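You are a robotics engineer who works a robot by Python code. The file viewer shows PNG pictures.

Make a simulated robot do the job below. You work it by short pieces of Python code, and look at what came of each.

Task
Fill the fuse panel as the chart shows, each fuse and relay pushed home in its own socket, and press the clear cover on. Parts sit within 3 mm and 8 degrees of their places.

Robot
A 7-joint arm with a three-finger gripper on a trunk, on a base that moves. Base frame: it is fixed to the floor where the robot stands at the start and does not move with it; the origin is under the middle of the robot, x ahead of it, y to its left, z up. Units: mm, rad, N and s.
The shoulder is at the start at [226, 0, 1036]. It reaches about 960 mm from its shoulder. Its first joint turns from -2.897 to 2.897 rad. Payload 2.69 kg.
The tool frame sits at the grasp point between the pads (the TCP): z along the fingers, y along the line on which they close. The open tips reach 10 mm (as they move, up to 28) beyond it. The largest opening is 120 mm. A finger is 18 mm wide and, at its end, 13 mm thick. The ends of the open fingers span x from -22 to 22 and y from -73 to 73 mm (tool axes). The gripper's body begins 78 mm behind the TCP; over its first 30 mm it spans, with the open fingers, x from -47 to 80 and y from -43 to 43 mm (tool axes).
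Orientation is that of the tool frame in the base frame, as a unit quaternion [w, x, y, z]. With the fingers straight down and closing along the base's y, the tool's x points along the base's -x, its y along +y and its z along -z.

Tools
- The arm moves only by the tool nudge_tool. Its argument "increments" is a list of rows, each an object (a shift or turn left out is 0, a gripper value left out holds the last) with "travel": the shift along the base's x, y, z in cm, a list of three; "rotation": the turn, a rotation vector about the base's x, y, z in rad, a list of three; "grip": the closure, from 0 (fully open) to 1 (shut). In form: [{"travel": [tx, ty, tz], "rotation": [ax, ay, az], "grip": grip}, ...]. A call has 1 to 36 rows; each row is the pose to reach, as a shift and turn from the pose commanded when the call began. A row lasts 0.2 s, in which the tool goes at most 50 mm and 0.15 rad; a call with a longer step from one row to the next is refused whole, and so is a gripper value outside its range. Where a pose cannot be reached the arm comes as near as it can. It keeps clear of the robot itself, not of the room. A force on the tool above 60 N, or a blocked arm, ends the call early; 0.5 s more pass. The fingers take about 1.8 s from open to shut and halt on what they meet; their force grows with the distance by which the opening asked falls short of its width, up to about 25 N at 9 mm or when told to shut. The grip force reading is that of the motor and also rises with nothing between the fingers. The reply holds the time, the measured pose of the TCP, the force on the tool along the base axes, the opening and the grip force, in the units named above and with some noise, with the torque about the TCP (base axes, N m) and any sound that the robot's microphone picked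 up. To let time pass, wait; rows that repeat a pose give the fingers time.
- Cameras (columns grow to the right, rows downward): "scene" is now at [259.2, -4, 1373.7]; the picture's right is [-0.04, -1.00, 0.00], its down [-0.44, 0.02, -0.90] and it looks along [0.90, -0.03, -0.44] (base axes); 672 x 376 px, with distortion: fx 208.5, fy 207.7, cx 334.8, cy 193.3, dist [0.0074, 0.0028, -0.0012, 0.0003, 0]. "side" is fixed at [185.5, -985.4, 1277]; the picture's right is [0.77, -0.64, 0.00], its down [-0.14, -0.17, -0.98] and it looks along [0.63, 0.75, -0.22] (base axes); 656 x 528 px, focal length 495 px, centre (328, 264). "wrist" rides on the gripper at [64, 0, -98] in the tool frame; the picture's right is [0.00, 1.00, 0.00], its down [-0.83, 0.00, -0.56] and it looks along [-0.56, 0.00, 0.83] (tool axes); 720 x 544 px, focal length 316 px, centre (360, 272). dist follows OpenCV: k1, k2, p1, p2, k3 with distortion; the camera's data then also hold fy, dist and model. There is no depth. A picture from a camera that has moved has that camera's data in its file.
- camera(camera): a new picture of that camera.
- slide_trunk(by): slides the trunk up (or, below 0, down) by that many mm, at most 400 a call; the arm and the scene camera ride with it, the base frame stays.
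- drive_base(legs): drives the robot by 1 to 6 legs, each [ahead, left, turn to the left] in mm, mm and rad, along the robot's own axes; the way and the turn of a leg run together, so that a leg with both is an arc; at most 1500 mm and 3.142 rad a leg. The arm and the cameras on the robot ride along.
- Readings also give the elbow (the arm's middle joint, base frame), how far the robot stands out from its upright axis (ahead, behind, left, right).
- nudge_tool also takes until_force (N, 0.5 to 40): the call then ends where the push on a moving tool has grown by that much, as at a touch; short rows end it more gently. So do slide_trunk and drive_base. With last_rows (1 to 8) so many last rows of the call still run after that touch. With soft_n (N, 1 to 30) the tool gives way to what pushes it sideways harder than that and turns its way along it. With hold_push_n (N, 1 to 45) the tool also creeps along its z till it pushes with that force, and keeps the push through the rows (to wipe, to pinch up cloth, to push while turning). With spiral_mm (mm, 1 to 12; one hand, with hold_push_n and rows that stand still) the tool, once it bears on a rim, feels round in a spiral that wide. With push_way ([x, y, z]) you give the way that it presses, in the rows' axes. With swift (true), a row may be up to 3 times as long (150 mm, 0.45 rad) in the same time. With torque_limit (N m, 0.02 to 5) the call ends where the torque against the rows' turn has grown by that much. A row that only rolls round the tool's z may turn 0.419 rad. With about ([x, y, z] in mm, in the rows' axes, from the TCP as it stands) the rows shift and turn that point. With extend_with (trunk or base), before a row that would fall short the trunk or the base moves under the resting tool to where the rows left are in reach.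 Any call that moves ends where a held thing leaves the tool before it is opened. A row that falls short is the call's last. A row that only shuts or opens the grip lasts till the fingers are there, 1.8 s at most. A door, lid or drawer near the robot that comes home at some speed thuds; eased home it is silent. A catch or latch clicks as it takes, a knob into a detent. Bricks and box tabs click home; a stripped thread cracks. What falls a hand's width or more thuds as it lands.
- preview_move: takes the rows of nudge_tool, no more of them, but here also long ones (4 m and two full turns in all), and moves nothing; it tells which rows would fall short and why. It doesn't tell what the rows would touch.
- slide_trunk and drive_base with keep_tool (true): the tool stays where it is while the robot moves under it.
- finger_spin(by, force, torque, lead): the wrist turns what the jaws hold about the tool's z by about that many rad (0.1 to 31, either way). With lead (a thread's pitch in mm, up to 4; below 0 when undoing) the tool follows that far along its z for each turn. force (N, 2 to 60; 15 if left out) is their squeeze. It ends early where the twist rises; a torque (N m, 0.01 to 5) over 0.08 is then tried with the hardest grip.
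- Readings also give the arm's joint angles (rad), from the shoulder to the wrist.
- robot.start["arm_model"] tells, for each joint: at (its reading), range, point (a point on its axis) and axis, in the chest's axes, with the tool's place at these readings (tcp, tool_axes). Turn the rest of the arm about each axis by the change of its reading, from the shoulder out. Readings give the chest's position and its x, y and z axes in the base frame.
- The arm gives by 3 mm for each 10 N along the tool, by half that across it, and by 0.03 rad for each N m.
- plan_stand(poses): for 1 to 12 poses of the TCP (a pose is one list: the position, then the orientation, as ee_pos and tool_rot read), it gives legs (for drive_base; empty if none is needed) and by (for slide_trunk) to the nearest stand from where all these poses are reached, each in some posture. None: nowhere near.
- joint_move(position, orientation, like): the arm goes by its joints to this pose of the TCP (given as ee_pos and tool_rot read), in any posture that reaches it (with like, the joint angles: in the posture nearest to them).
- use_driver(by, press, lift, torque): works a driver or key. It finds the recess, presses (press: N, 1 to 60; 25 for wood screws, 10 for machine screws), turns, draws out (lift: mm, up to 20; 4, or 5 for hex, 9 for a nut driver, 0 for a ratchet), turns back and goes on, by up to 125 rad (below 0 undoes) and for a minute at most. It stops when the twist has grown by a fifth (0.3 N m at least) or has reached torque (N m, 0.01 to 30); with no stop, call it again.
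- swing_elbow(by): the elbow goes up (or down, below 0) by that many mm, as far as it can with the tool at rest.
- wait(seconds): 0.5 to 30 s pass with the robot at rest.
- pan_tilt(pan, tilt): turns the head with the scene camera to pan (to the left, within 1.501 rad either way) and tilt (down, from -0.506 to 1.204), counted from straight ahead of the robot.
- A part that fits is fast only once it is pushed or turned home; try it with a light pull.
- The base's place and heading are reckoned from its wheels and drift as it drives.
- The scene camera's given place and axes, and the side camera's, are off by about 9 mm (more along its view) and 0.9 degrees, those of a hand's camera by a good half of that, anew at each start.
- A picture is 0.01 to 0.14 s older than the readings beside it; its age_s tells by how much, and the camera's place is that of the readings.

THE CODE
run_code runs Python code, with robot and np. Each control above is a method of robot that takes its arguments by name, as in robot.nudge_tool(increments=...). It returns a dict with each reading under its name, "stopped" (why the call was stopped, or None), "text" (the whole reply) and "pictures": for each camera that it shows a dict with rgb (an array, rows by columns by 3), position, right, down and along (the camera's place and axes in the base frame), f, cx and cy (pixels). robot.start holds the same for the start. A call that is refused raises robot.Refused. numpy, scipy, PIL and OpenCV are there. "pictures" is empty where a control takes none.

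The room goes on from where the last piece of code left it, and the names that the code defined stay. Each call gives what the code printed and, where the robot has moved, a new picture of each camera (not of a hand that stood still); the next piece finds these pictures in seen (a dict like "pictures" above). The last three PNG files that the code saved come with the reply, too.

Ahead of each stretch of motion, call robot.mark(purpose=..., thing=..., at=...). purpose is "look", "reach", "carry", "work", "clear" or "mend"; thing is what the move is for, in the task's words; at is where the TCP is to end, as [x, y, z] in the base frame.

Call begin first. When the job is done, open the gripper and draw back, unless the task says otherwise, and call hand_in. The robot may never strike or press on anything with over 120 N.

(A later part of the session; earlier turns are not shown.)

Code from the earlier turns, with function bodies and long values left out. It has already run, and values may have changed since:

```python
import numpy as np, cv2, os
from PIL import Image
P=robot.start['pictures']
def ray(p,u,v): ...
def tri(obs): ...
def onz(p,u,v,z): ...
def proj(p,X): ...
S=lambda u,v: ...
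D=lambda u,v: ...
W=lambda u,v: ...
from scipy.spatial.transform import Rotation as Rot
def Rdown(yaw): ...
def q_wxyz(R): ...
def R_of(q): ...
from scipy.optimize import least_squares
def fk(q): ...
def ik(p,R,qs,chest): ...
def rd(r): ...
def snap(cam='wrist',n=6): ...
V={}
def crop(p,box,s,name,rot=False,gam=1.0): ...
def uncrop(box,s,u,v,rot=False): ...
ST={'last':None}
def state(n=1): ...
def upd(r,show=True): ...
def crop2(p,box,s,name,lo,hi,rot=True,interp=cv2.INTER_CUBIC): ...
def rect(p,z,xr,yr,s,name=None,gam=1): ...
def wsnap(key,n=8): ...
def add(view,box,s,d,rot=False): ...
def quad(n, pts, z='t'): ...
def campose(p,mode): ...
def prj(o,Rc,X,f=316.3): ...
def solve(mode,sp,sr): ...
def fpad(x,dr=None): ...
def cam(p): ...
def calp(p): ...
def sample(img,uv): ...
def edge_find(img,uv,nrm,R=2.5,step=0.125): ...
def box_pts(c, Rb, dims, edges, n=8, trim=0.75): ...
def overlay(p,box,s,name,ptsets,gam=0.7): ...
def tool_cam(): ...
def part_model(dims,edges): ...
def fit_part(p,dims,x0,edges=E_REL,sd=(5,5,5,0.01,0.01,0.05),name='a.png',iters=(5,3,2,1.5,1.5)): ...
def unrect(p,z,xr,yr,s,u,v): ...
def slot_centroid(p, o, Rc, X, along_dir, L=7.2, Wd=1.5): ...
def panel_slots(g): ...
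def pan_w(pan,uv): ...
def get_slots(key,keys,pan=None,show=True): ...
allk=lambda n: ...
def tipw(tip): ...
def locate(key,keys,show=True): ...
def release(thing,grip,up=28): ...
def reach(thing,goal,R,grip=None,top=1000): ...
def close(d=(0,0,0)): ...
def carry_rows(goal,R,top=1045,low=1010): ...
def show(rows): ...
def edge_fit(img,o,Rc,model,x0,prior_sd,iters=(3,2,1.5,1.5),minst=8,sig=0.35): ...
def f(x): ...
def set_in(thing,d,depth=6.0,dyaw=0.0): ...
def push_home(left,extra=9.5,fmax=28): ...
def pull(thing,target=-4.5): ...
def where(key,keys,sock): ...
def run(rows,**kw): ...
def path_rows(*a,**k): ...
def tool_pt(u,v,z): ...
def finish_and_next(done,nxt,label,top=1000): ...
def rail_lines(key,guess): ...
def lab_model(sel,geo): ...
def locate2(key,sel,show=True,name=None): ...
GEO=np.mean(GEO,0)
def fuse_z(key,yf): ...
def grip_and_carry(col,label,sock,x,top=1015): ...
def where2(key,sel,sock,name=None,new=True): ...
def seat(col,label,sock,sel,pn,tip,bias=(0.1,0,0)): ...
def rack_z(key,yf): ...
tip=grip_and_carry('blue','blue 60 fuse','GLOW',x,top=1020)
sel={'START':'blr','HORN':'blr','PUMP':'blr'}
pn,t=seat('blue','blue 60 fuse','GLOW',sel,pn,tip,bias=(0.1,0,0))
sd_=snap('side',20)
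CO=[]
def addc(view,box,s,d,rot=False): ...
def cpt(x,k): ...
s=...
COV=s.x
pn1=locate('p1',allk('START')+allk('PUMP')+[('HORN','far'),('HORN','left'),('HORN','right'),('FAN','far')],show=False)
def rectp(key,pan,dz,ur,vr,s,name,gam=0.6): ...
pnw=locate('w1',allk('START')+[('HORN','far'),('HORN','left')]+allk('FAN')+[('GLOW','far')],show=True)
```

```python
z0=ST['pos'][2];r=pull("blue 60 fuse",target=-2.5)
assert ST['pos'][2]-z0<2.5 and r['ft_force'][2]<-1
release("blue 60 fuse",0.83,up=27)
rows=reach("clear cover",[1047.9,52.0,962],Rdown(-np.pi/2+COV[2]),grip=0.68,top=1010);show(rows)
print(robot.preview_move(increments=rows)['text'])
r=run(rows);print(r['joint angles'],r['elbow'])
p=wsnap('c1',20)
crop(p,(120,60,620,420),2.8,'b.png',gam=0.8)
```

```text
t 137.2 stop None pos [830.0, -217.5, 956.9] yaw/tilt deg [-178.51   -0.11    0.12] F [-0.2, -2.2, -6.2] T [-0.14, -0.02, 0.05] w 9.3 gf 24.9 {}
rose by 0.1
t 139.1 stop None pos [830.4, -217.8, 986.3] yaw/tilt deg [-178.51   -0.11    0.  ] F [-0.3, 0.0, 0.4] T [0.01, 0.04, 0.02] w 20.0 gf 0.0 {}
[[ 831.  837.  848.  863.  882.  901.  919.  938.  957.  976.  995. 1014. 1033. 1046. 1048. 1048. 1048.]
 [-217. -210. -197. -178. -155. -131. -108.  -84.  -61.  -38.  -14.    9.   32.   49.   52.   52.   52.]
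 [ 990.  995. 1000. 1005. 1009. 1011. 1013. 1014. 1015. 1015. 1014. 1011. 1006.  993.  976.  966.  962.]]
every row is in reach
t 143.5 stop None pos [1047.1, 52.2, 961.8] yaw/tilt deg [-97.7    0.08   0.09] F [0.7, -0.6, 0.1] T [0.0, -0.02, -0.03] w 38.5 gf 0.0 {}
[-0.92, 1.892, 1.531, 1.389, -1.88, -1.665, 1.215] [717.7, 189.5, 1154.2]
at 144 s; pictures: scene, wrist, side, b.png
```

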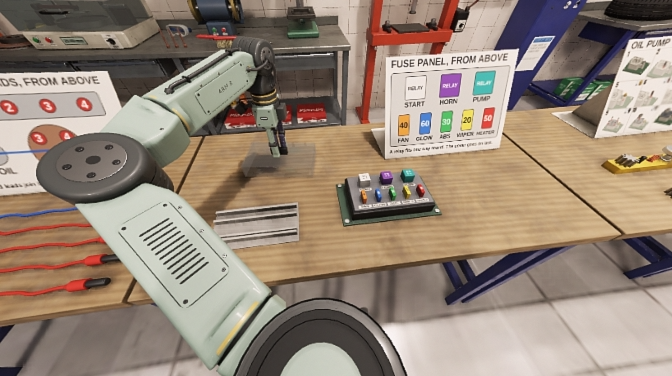

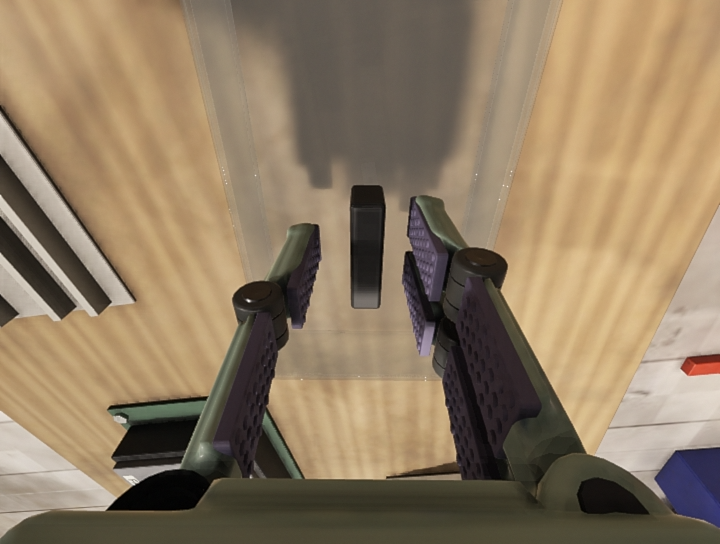

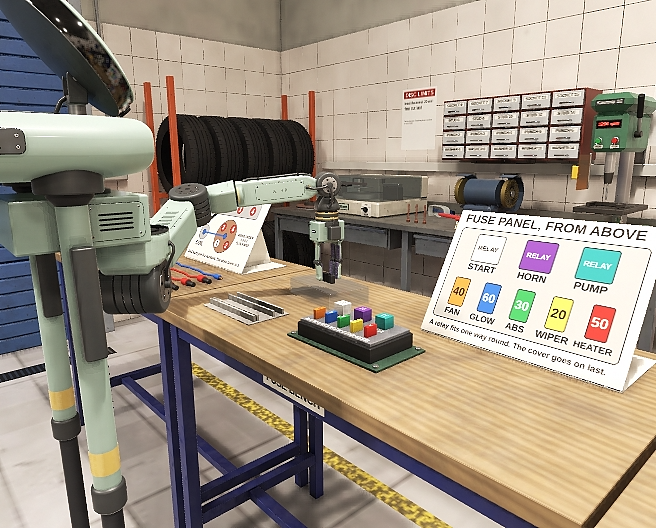

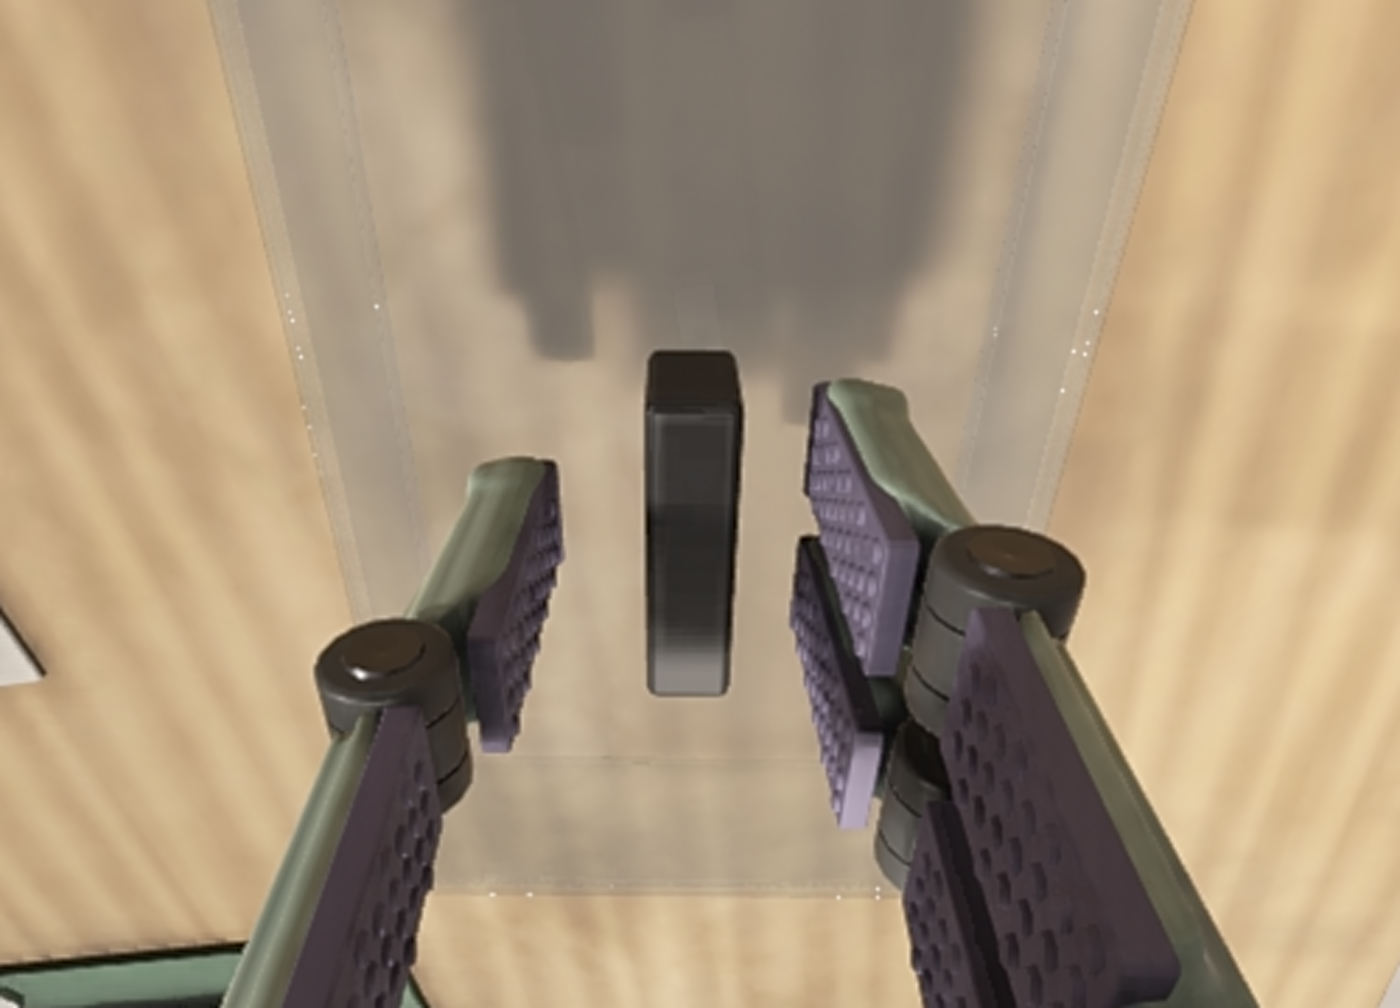

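```python
def cover_edges(x,full=True):
    c,s=np.cos(x[2]),np.sin(x[2]);Rb=np.array([[c,-s,0],[s,c,0],[0,0,1]])
    Pk,Dk=box_pts(np.array([x[0],x[1],x[3]+x[6]+x[9]/2]),Rb,(x[7],x[8],x[9]),[(1,-1,1),(1,1,1),(0,-1,1,(-0.5,0.5)),(0,1,-1,(-0.5,0.5))],n=10)
    Pc,Dc=box_pts(np.array([x[0],x[1],x[3]+x[6]/2]),Rb,(x[4],x[5],x[6]),[(1,-1,1,(-0.08,0.7)),(1,1,1,(0.1,0.7)),(0,-1,1,(-0.7,0.6))],n=10)
    return np.r_[Pk,Pc],np.r_[Dk,Dc]
o,Rc=cam(V['c1']);x=COV.copy();x[0]+=0.7
overlay(V['c1'],(120,0,620,420),2.5,'a.png',[(prj(o,Rc,cover_edges(x)[0]),(255,0,0))])
for R in(8,5,3,2,1.5):
    Pp,Dd=cover_edges(x);uv=prj(o,Rc,Pp);d=prj(o,Rc,Pp+0.1*Dd)-uv;d/=np.linalg.norm(d,axis=1)[:,None];nr=np.stack([-d[:,1],d[:,0]],-1)
    off,st=edge_find(V['c1']['rgb'],uv,nr,R);tgt=uv+off[:,None]*nr
    def f(y):
        x=y[:10];e=y[10:]
        a=((prj(o,Rc,cover_edges(x)[0])-tgt)*nr).sum(1)/0.4
        b=np.concatenate([prj(cam(V[v])[0]+(e[:3] if v=='w1' else e[3:]),cam(V[v])[1],cpt(x,k))-uv for v,k,uv in CO])/0.7
        return np.r_[a,b,e/1.0]
    s=least_squares(f,np.r_[x,np.zeros(6)],loss='soft_l1');x=s.x[:10]
print(x,np.degrees(x[2]),s.x[10:],(s.fun[:70]*0.4).reshape(7,10).round(1))
COV=x.copy();print('tab top centre in tool',ST['R'].inv().apply(np.array([x[0],x[1],x[3]+x[6]+x[9]])-ST['pos']))
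overlay(V['c1'],(120,0,620,420),2.5,'a.png',[(prj(o,Rc,cover_edges(x)[0]),(255,0,0))])
```

```text
[1047.96   49.86   -0.13  880.42  126.88  215.96   42.14   13.4    50.79   23.77] -7.275862205878086 [-0.08 -1.53  0.09 -0.55 -1.84 -1.16] [[ 0.1  0.   0.  -0.2 -0.  -0.2 -0.3 -0.2 -0.2 -0.3]
 [-0.3 -0.1 -0.2  0.  -0.3 -0.  -0.4 -0.2 -0.5 -0.4]
 [-0.1 -0.1 -0.1 -0.  -0.  -0.  -0.  -0.  -0.  -0. ]
 [-0.  -0.  -0.  -0.  -0.   0.   0.   0.  -0.  -0. ]
 [ 0.3  0.4  0.6  0.3  0.3  0.3  0.2  0.1  0.  -0.2]
 [ 0.7  0.6  0.5  0.6  0.4  0.4 -0.1  0.1 -0.1 -0.2]
 [ 0.7  0.6 -0.1 -0.   0.   0.1  0.  -0.3 -0.4  0.8]]
tab top centre in tool [-2.22  1.19 15.46]
at 144 s; pictures: a.png
```

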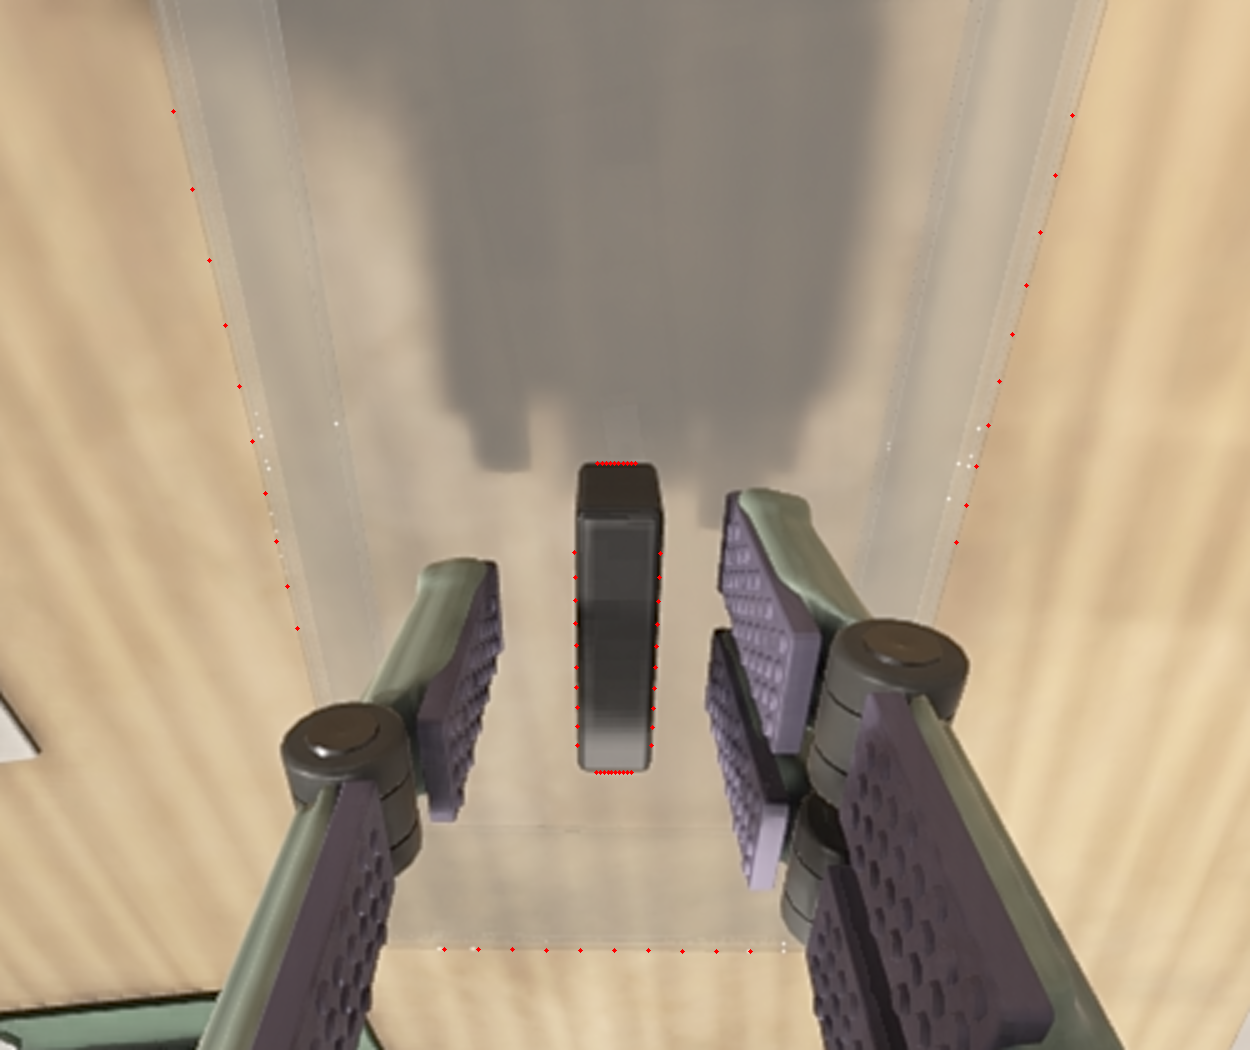

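```python
d=ST['R'].apply([-2.2,1.5,9.3]);dy=float(COV[2]-np.radians(-7.7));print(d,dy)
robot.mark(purpose="reach",thing="clear cover, by its tab",at=(ST['pos']+d).round(1).tolist())
rows=[{'travel':(d*k/10).tolist(),'rotation':[0,0,dy*k],'grip':g} for k,g in((0.3,0.72),(0.75,0.77),(1,0.8),(1,1.0),(1,1.0))]
r=run(rows)
p=wsnap('c2',20)
crop(p,(120,0,620,420),2.5,'b.png',gam=0.8)
```

```text
[ 1.18 -2.37 -9.31] 0.007402600989573238
t 145.6 stop None pos [1049.3, 48.4, 953.2] yaw/tilt deg [-97.38  -0.09   0.08] F [-1.0, 0.3, -0.5] T [0.05, -0.13, -0.06] w 14.1 gf 25.0 {'mean force': [0.52, -0.27, 0.23]}
at 146 s; pictures: scene, wrist, side, b.png
```

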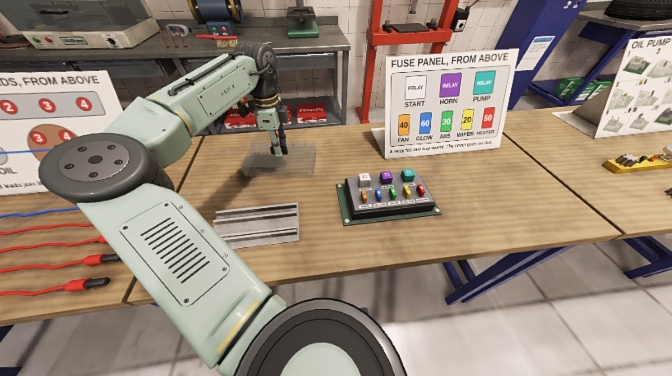

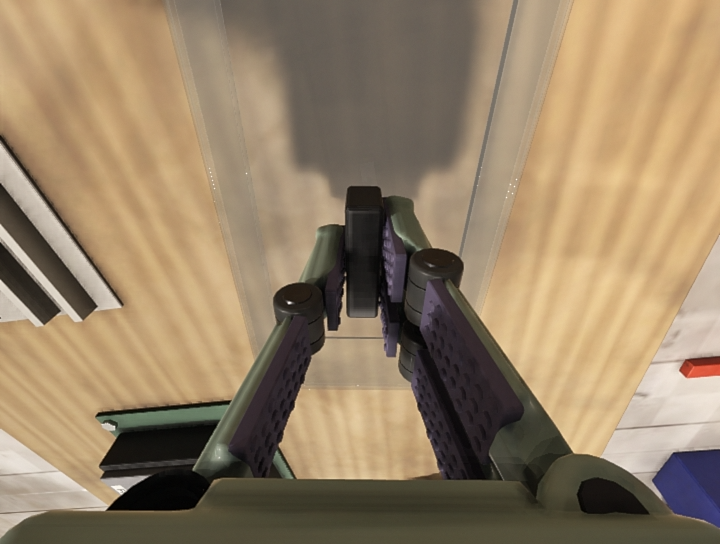

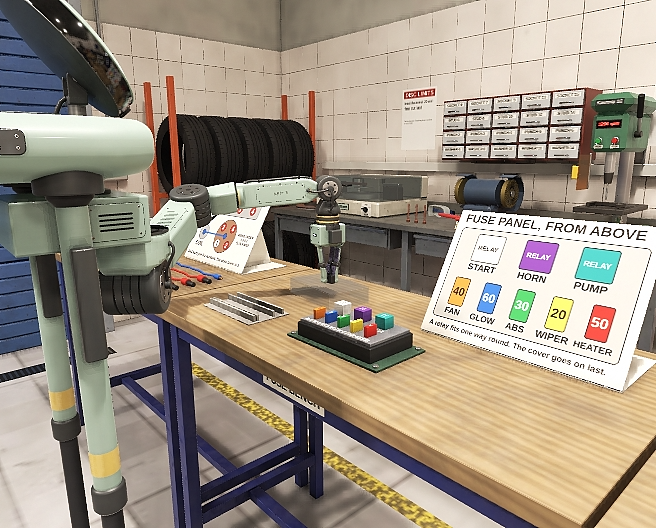

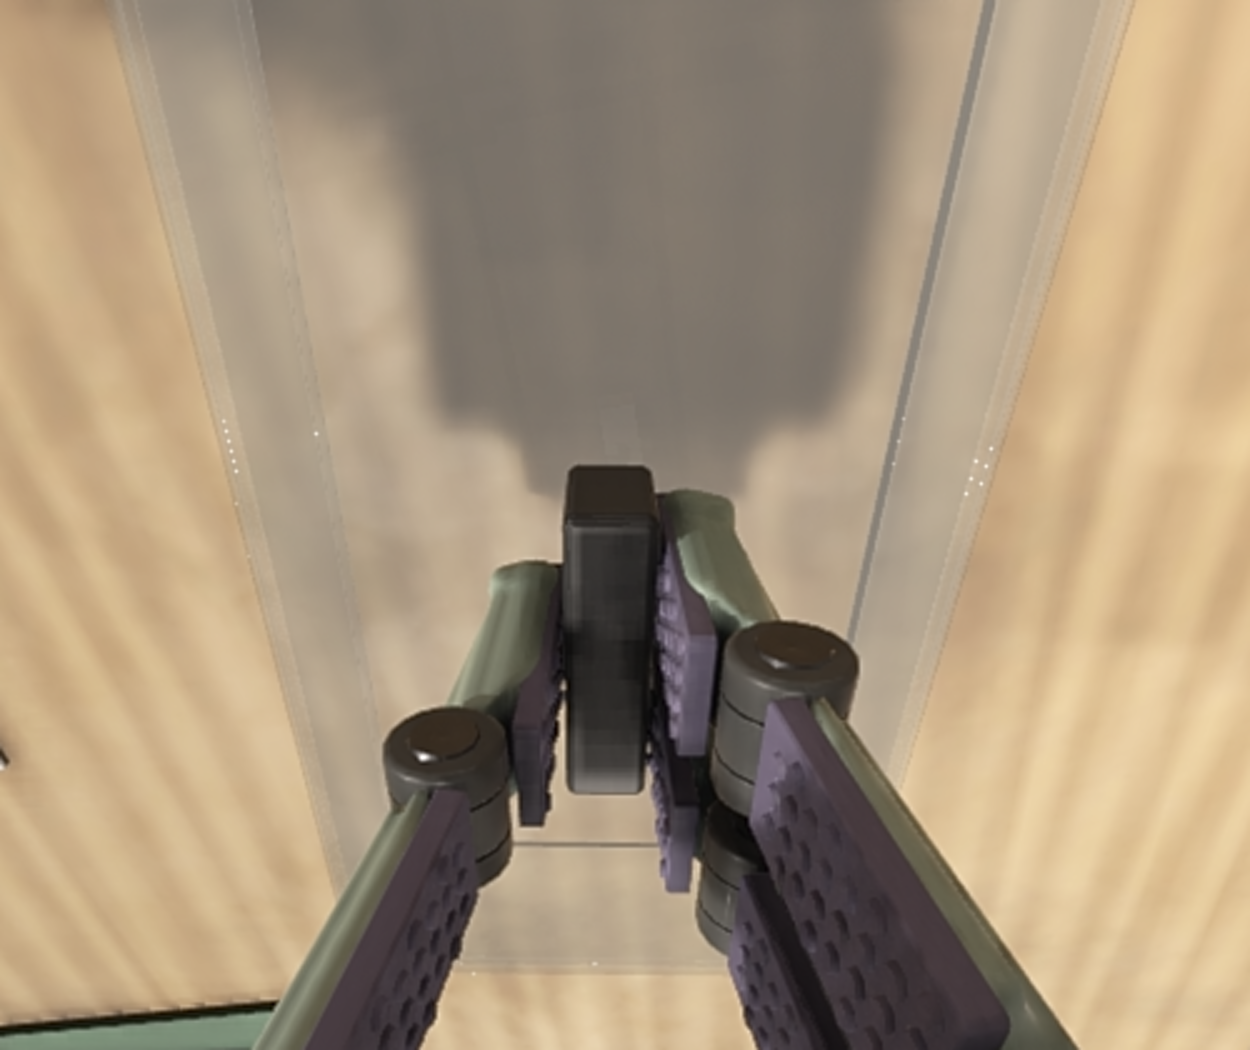

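```python
def cov_tool(x,edges='top'):
    # x: cx,cy,ztop(plate),rx,ry,rz in the tool frame; tool x = long axis
    Rb=Rot.from_rotvec(x[3:6]).as_matrix();W_,L_,H_,kw,kl,kh=COV[4:10];c=np.array(x[:3])
    Pk,Dk=box_pts(c+Rb@[0,0,-kh/2],Rb,(kl,kw,kh),[(1,-1,-1,(-0.5,0.5)),(1,1,1,(-0.5,0.5)),(0,-1,-1,(0.5,0.9))],n=10)
    Pc,Dc=box_pts(c+Rb@[0,0,H_/2],Rb,(L_,W_,H_),[(0,-1,-1,(-0.4,0.7)),(0,1,-1,(-0.25,0.7)),(1,-1,-1,(-0.55,0.5))],n=10)
    return np.r_[Pk,Pc],np.r_[Dk,Dc]
def fit_cov(key,x0,name='a.png',iters=(5,3,2,1.5)):
    o,Rc=tool_cam();x,res,ok,tgt=edge_fit(V[key]['rgb'],o,Rc,cov_tool,x0,(5,5,5,0.02,0.02,0.02),iters=iters,minst=3)
    print('cover in tool',x[:3],np.degrees(x[3:]),res.reshape(6,10).mean(1),res.std().round(2))
    if name:overlay(V[key],(120,0,620,420),2.5,name,[(prj(o,Rc,cov_tool(x)[0]),(255,0,0))])
    return x
xc=fit_cov('c2',[0.5,-0.3,30,0,0,0],name=None)
PAN=np.array([888.3,-253.8,924.8,np.radians(1.69)])
Rt=Rdown(-np.pi/2+PAN[3]);bot=np.array([xc[0],xc[1],xc[2]+COV[6]+1])
goal=pan_w(PAN,(-29,0))+[0,0,9]-Rt.apply(bot);print(goal)
s=ST['pos']
rows=path_rows([[s[0],s[1],1050],[s[0],s[1],1085],[goal[0],goal[1],1090],[goal[0],goal[1],1070],[goal[0],goal[1],1050],goal],Rt,rspan=(0.15,0.8),vmax=34)
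show(rows);print(robot.preview_move(increments=rows)['text'])
```

```text
cover in tool [ 0.44 -0.48 29.84] [ 0.26 -0.11  0.05] [ 0.1  -0.05 -0.02 -0.   -0.04 -0.07] 0.21
[ 859.8  -255.08 1006.78]
[[1049. 1049. 1049. 1045. 1035. 1020. 1004.  987.  970.  953.  936.  918.  901.  884.  869.  861.  860.  860.  860.]
 [  48.   48.   47.   42.   25.    1.  -25.  -52.  -80. -107. -135. -163. -191. -218. -243. -255. -256. -256. -256.]
 [ 957.  967.  984. 1007. 1031. 1047. 1057. 1064. 1069. 1072. 1073. 1073. 1072. 1067. 1057. 1038. 1021. 1011. 1007.]]
every row is in reach
at 146 s; pictures: scene, wrist, side
```

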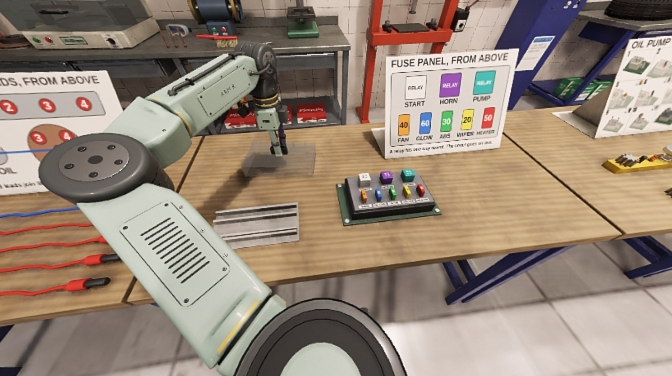

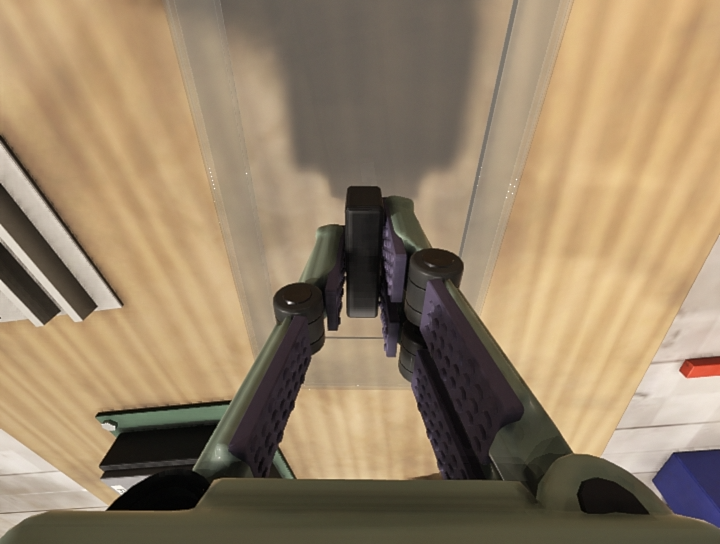

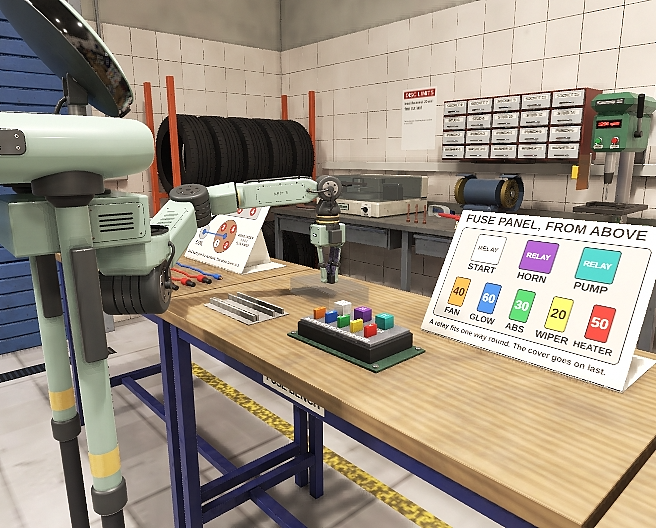

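```python
robot.mark(purpose="carry",thing="clear cover onto the fuse panel",at=goal.round(1).tolist())
r=run(rows)
p=wsnap('c3',20)
xc=fit_cov('c3',xc,name='a.png',iters=(3,2,1.5))
crop(p,(150,0,590,400),3,'b.png',gam=0.8)
crop(snap('side'),(280,270,440,380),8,'c.png')
```

```text
t 149.9 stop None pos [860.9, -254.7, 1006.9] yaw/tilt deg [-88.06  -0.08   0.24] F [-0.2, -0.1, -2.9] T [-0.02, -0.02, 0.0] w 14.1 gf 24.6 {}
cover in tool [ 0.72 -0.34 29.31] [-0.07  0.06  0.04] [ 0.82 -0.24  0.14  0.08 -0.11 -0.14] 0.43
at 150 s; pictures: scene, wrist, side, a.png, b.png, c.png
```

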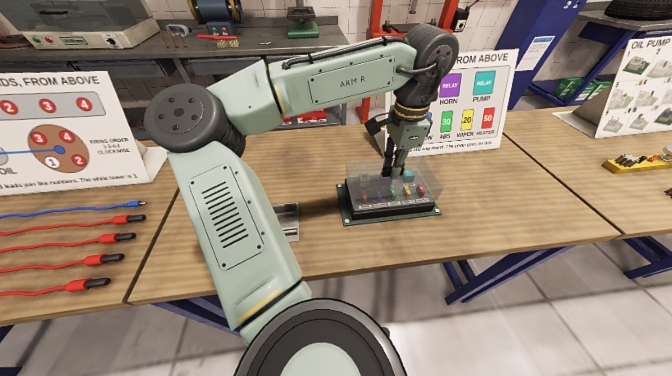

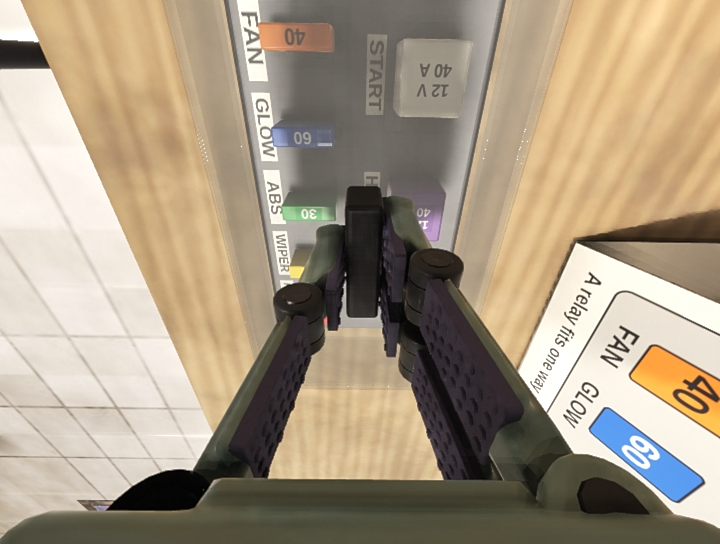

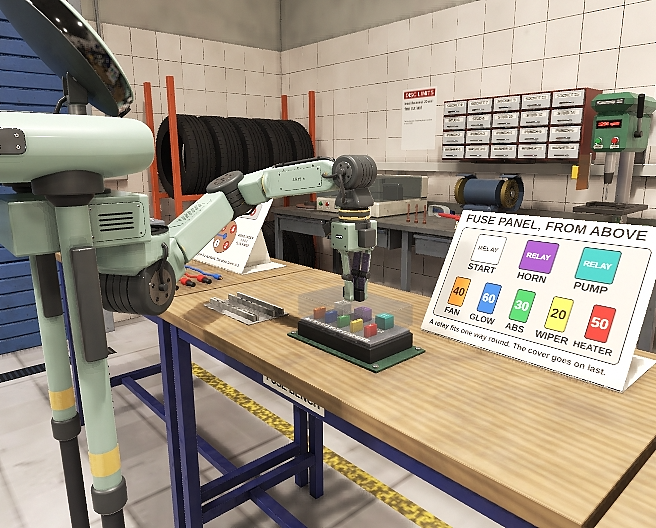

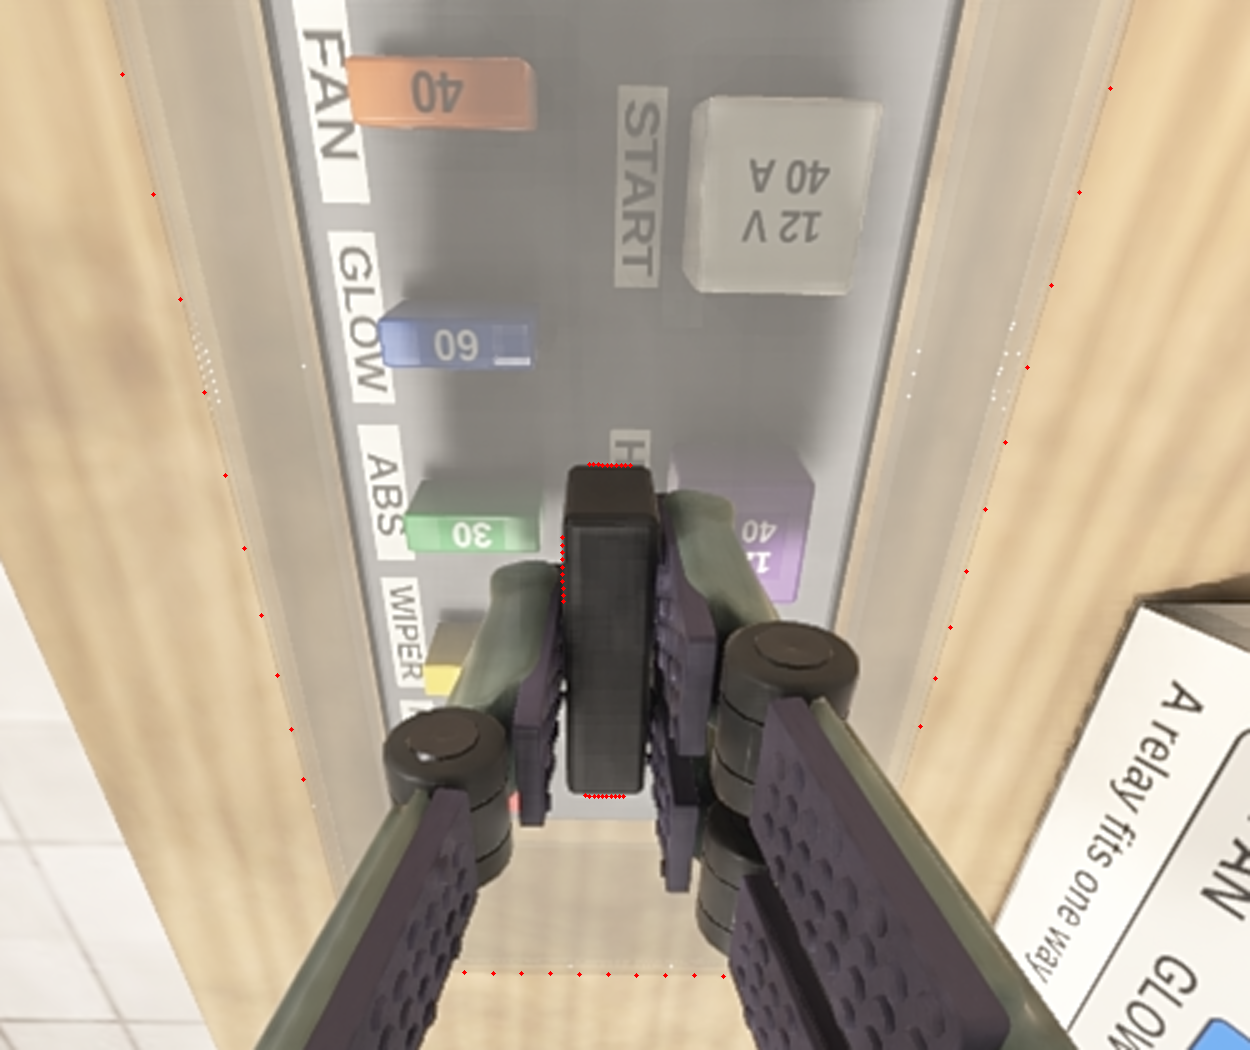

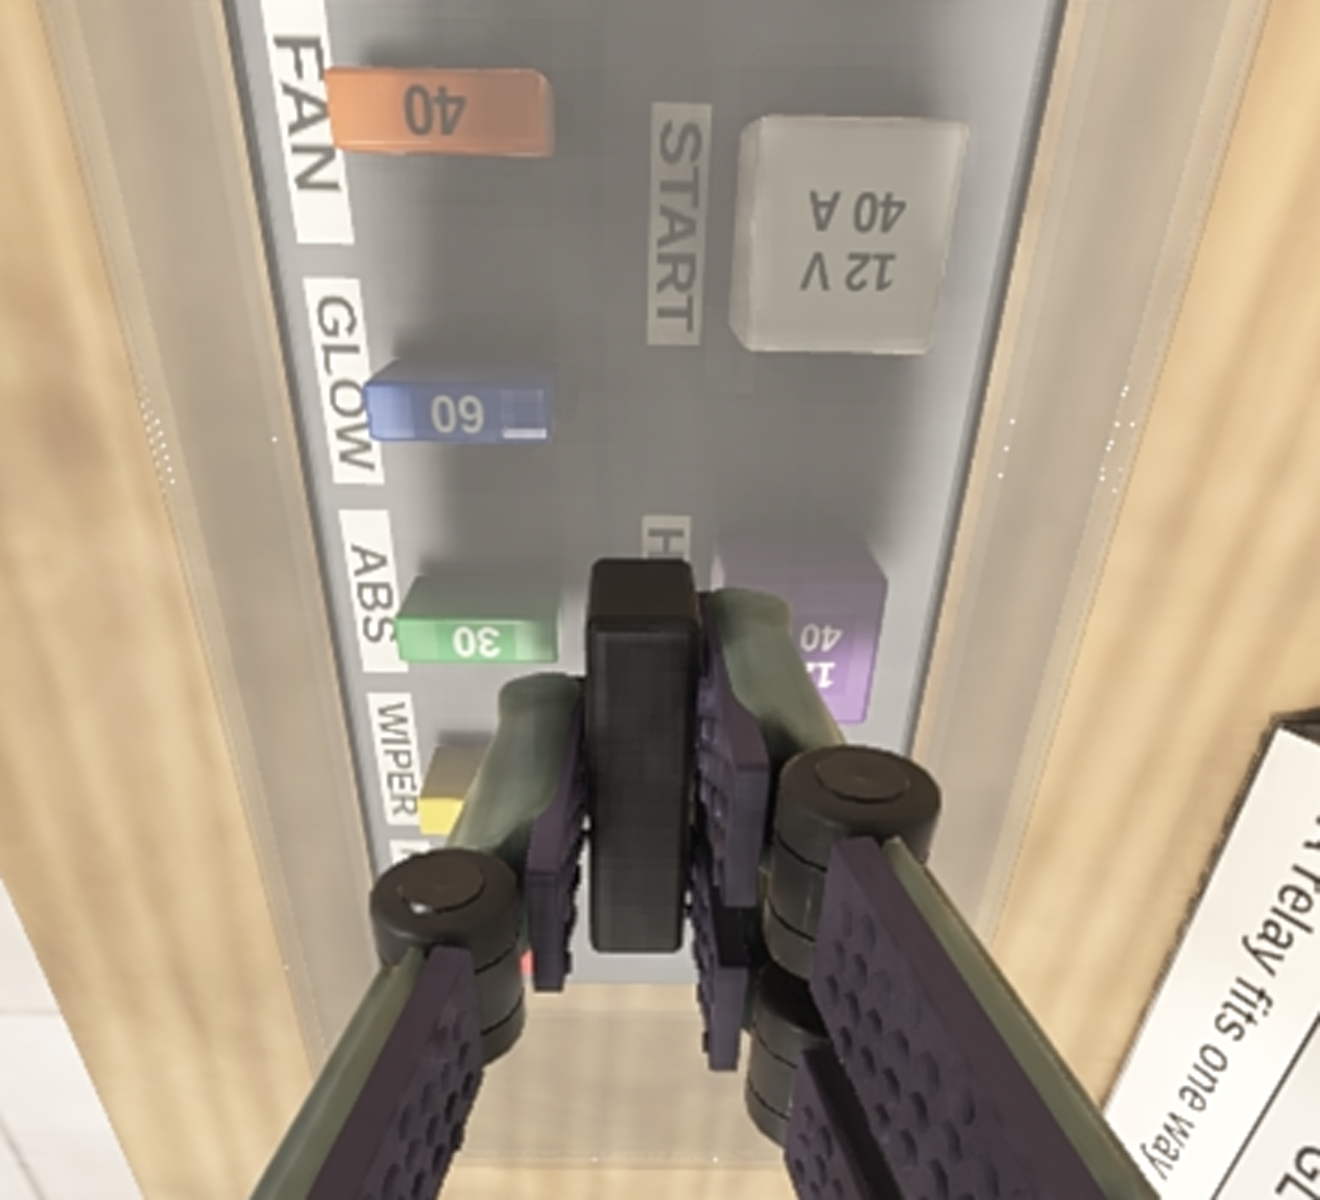

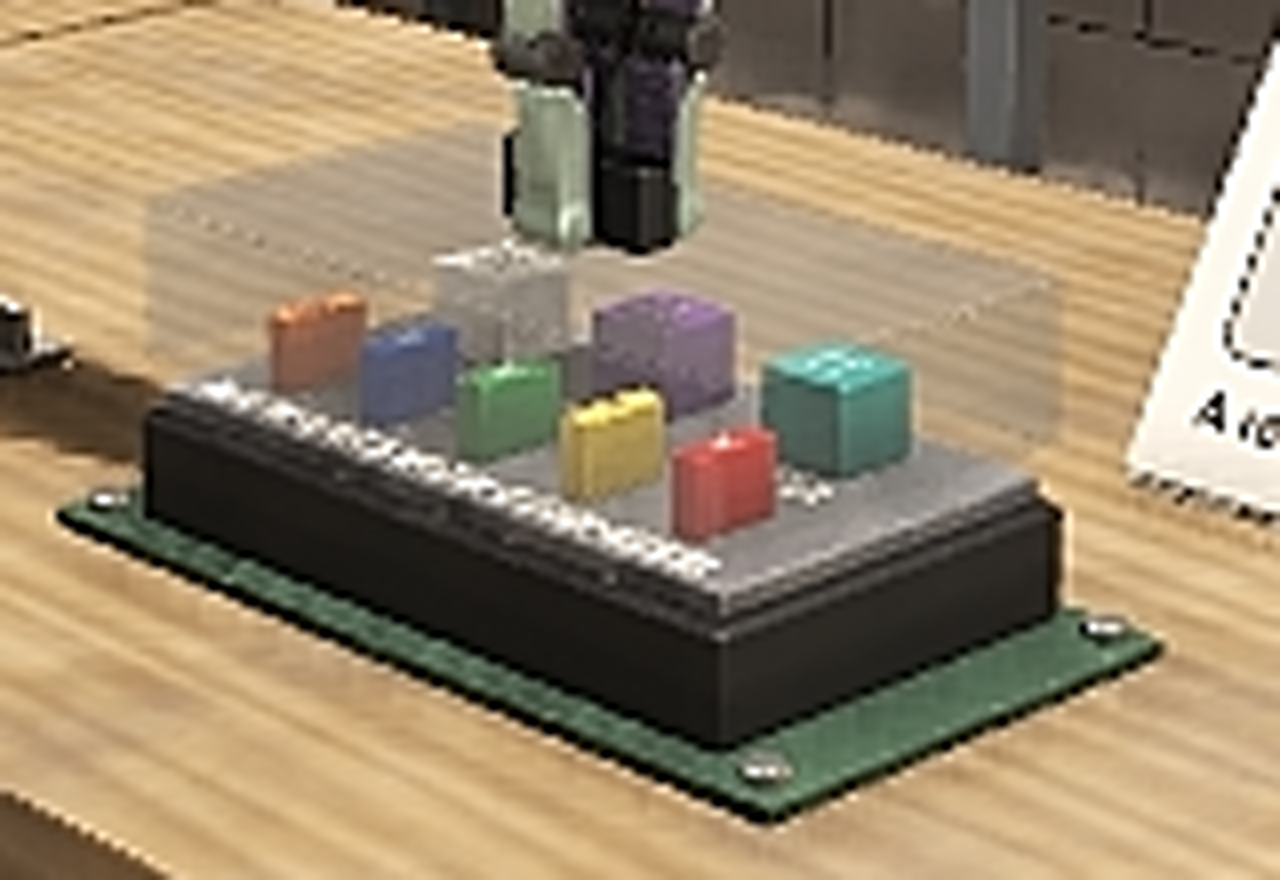

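```python
selc={'START':'tblr','FAN':'r','GLOW':'blr','ABS':'blr','WIPER':'blr'}
pn=locate2('c3',selc);o,Rc=cam(V['c3'])
print('panel centre in tool',ST['R'].inv().apply(pan_w(pn,(-29,0))-ST['pos']),'yaw diff deg',np.degrees(pn[3])-((ST['R']*Rdown(0).inv()).as_euler('zyx',degrees=True)[0]+90))
print('cover bottom centre',np.array(xc[:3])+Rot.from_rotvec(xc[3:]).apply([0,0,COV[6]]))
# profiles across the panel's edges and the cover's bottom edges, drawn on the plane of the panel's top
def prof(key,pn,dz,line,ts):
    o,Rc=cam(V[key]);out=[]
    for t in ts:
        X=np.array([pan_w(pn,q)+[0,0,dz] for q in line(t)]);out.append(sample(V[key]['rgb'],prj(o,Rc,X)).mean(0))
    return np.array(out)
import matplotlib;matplotlib.use('Agg');import matplotlib.pyplot as plt
fig,ax=plt.subplots(4,1,figsize=(12,12));ts=np.arange(54,72,0.1)
for a,(v0,v1) in zip(ax[:2],((50,85),(0,30))):
    for sg,c in((1,'r'),(-1,'b')):
        y=prof('c3',pn,0,lambda t:[(-29+sg*t,v) for v in np.linspace(v0,v1,40)],ts);a.plot(ts,y[:,0]-y[:,2],c,label=str(sg));a.grid(True)
    a.legend()
t2=np.arange(98,125,0.1);y=prof('c3',pn,0,lambda t:[(u,-t) for u in np.linspace(-50,-15,40)],t2);ax[2].plot(t2,y[:,0]-y[:,2]);ax[2].grid(True);ax[3].plot(t2,y.mean(1));ax[3].grid(True)
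plt.tight_layout();plt.savefig('a.png',dpi=80)
overlay(V['c3'],(200,0,520,340),3.5,'b.png',[(prj(o,Rc,lab_model(selc,GEO)(pn)[0]),(255,0,0))])
```

```text
panel by labels [ 888.68 -253.14  924.95] 1.75 rms 0.21
panel centre in tool [ 0.37 -1.3  81.95] yaw diff deg -0.19286170451835027
cover bottom centre [ 0.77 -0.3  71.45]
Traceback (most recent call last):
  File "code65", line 12, in <module>
    import matplotlib;matplotlib.use('Agg');import matplotlib.pyplot as plt
    ^^^^^^^^^^^^^^^^^
ModuleNotFoundError: No module named 'matplotlib'
at 150 s; pictures: none, as the robot has not moved
```

```python
ts=np.arange(56,69,0.5);print(ts)
for v0,v1 in((50,85),(0,30)):
    for sg in(1,-1):
        y=prof('c3',pn,0,lambda t:[(-29+sg*t,v) for v in np.linspace(v0,v1,40)],ts);print(v0,sg,(y[:,0]-y[:,2]).round().astype(int))
t2=np.arange(101,125,1.0);y=prof('c3',pn,0,lambda t:[(u,-t) for u in np.linspace(-50,-15,40)],t2);print(t2);print((y[:,0]-y[:,2]).round().astype(int));print(y.mean(1).round().astype(int))
# the dark underside of the far wall in picture c2 gives the rim's inner and outer edge
o,Rc=tool_cam()
g=V['c2']['rgb'][330:346,340:375].mean((1,2));print(g.round())
g=V['c2']['rgb'][:,:,:].mean(2)
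for v in(20,120,220): 
    u0=int(517-0.233*v);print(v,u0-8,g[v,u0-8:u0+8].round())
print(tool_pt(357,338,72))
```

```text
[56.  56.5 57.  57.5 58.  58.5 59.  59.5 60.  60.5 61.  61.5 62.  62.5 63.  63.5 64.  64.5 65.  65.5 66.  66.5 67.  67.5 68.  68.5]
50 1 [12 12 12 12 12 12 12 12 12 13 19 32 46 53 56 56 54 49 44 42 41 41 42 42 42 43]
50 -1 [13 12 12 12 12 11 11 11 11 16 27 41 50 50 46 42 41 40 40 41 41 41 42 42 42 42]
0 1 [12 12 12 12 12 12 12 12 13 16 24 37 47 53 55 55 52 48 44 41 39 38 38 38 38 38]
0 -1 [12 12 11 11 11 10 10 11 13 18 27 38 43 43 40 37 36 36 36 37 37 38 38 38 38 38]
[101. 102. 103. 104. 105. 106. 107. 108. 109. 110. 111. 112. 113. 114. 115. 116. 117. 118. 119. 120. 121. 122. 123. 124.]
[12 17 27 39 47 51 54 55 55 55 54 52 49 47 47 48 48 49 49 49 49 49 49 49]
[148 146 147 157 157 162 174 178 178 178 178 175 169 166 165 161 159 159 160 159 159 159 159 159]
[150. 151. 151. 152. 152. 156. 152. 102. 111. 160. 159. 157. 157. 157. 158. 159.]
20 504 [154. 154. 154. 156. 152. 122. 113. 114. 111. 117. 154. 150. 147. 149. 150. 152.]
120 481 [149. 148. 147. 146. 145. 146. 137. 113. 111. 110. 119. 143. 139. 138. 140. 142.]
220 457 [151. 150. 149. 149. 149. 149. 150. 151. 150. 120. 110. 110. 122. 141. 138. 136.]
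[-104.    -2.9   72. ]
at 150 s; pictures: none, as the robot has not moved
```

```python
robot.mark(purpose="work",thing="press the clear cover on",at=[860,-255,990])
d=np.array([-0.75,-0.4,-10.3]);dy=np.radians(-0.15)
rows=[{'travel':[d[0]/10*k,d[1]/10*k,-z/10],'rotation':[0,0,dy*k]} for k,z in((0.6,2.5),(1,6),(1,9),(1,11.5),(1,13.5),(1,15.5))]
r=run(rows,until_force=6)
def covchk(key):
    p=wsnap(key,12);x=fit_cov(key,xc,name=None,iters=(2,1.5));pn=locate2(key,selc)
    t=ST['R'].inv().apply(pan_w(pn,(-29,0))-ST['pos']);b=np.array(x[:3])+Rot.from_rotvec(x[3:]).apply([0,0,COV[6]])
    print('panel centre in tool',t,'cover bottom',b,'yaw diff',np.degrees(pn[3])-((ST['R']*Rdown(0).inv()).as_euler('zyx',degrees=True)[0]+90))
    crop(snap('side',10),(280,270,440,380),8,'c.png');return t,b
t,b=covchk('c4')
```

```text
t 151.3 stop None pos [859.2, -254.8, 992.7] yaw/tilt deg [-88.06  -0.08   0.24] F [-0.7, -0.9, -0.9] T [-0.04, -0.03, 0.0] w 14.1 gf 25.3 {}
cover in tool [ 0.73 -0.32 29.29] [-0.11  0.06  0.01] [ 0.85 -0.27  0.13  0.11 -0.15  0.02] 0.46
panel by labels [ 887.89 -252.88  925.25] 1.82 rms 0.28
panel centre in tool [ 0.72 -0.36 67.45] cover bottom [ 0.78 -0.25 71.43] yaw diff -0.12286280615149758
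at 151 s; pictures: scene, wrist, side, c.png
```

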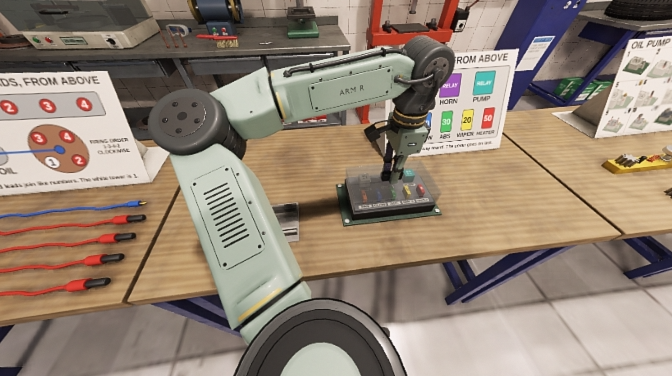

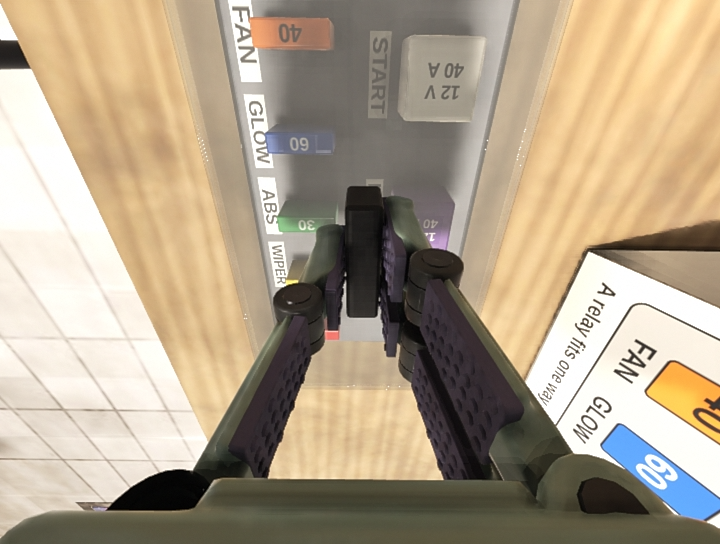

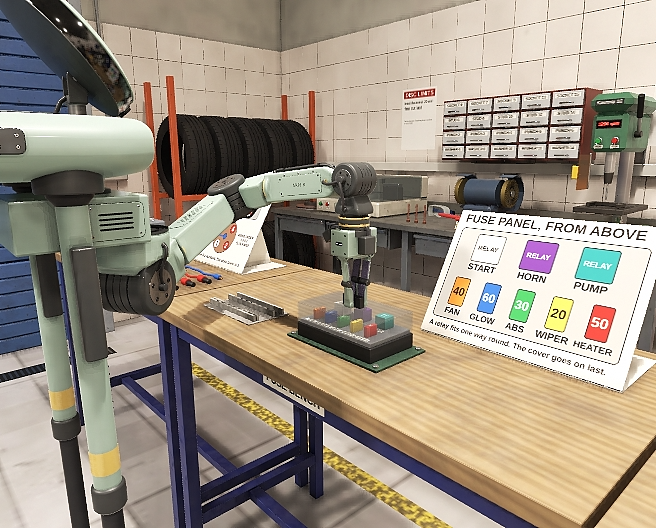

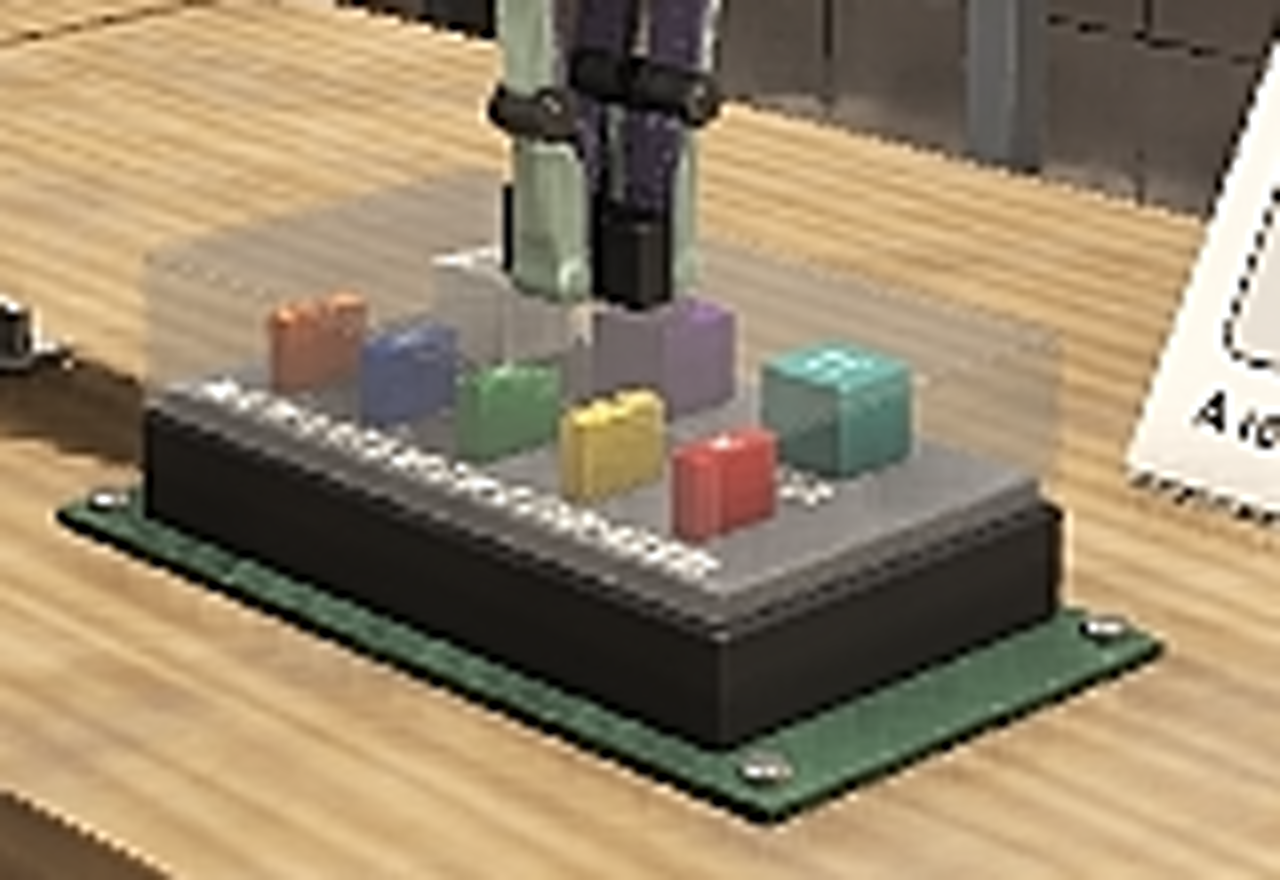

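```python
r=push_home(4.0,extra=11,fmax=35)
t,b=covchk('c5')
```

```text
t 153.0 stop None pos [858.6, -255.7, 990.8] yaw/tilt deg [-88.22  -0.41  -0.07] F [1.5, -1.6, 30.2] T [0.14, 0.0, -0.03] w 14.1 gf 25.1 {'heard': 'snap'}
cover in tool [ 0.75 -0.4  29.21] [ 0.22  0.1  -0.03] [ 0.96 -0.27  0.17  0.11 -0.14 -0.1 ] 0.48
panel by labels [ 887.27 -254.01  924.66] 1.65 rms 0.3
panel centre in tool [ 0.96 -0.76 66.14] cover bottom [ 0.83 -0.56 71.34] yaw diff -0.12870045961921428
at 153 s; pictures: scene, wrist, side, c.png
```

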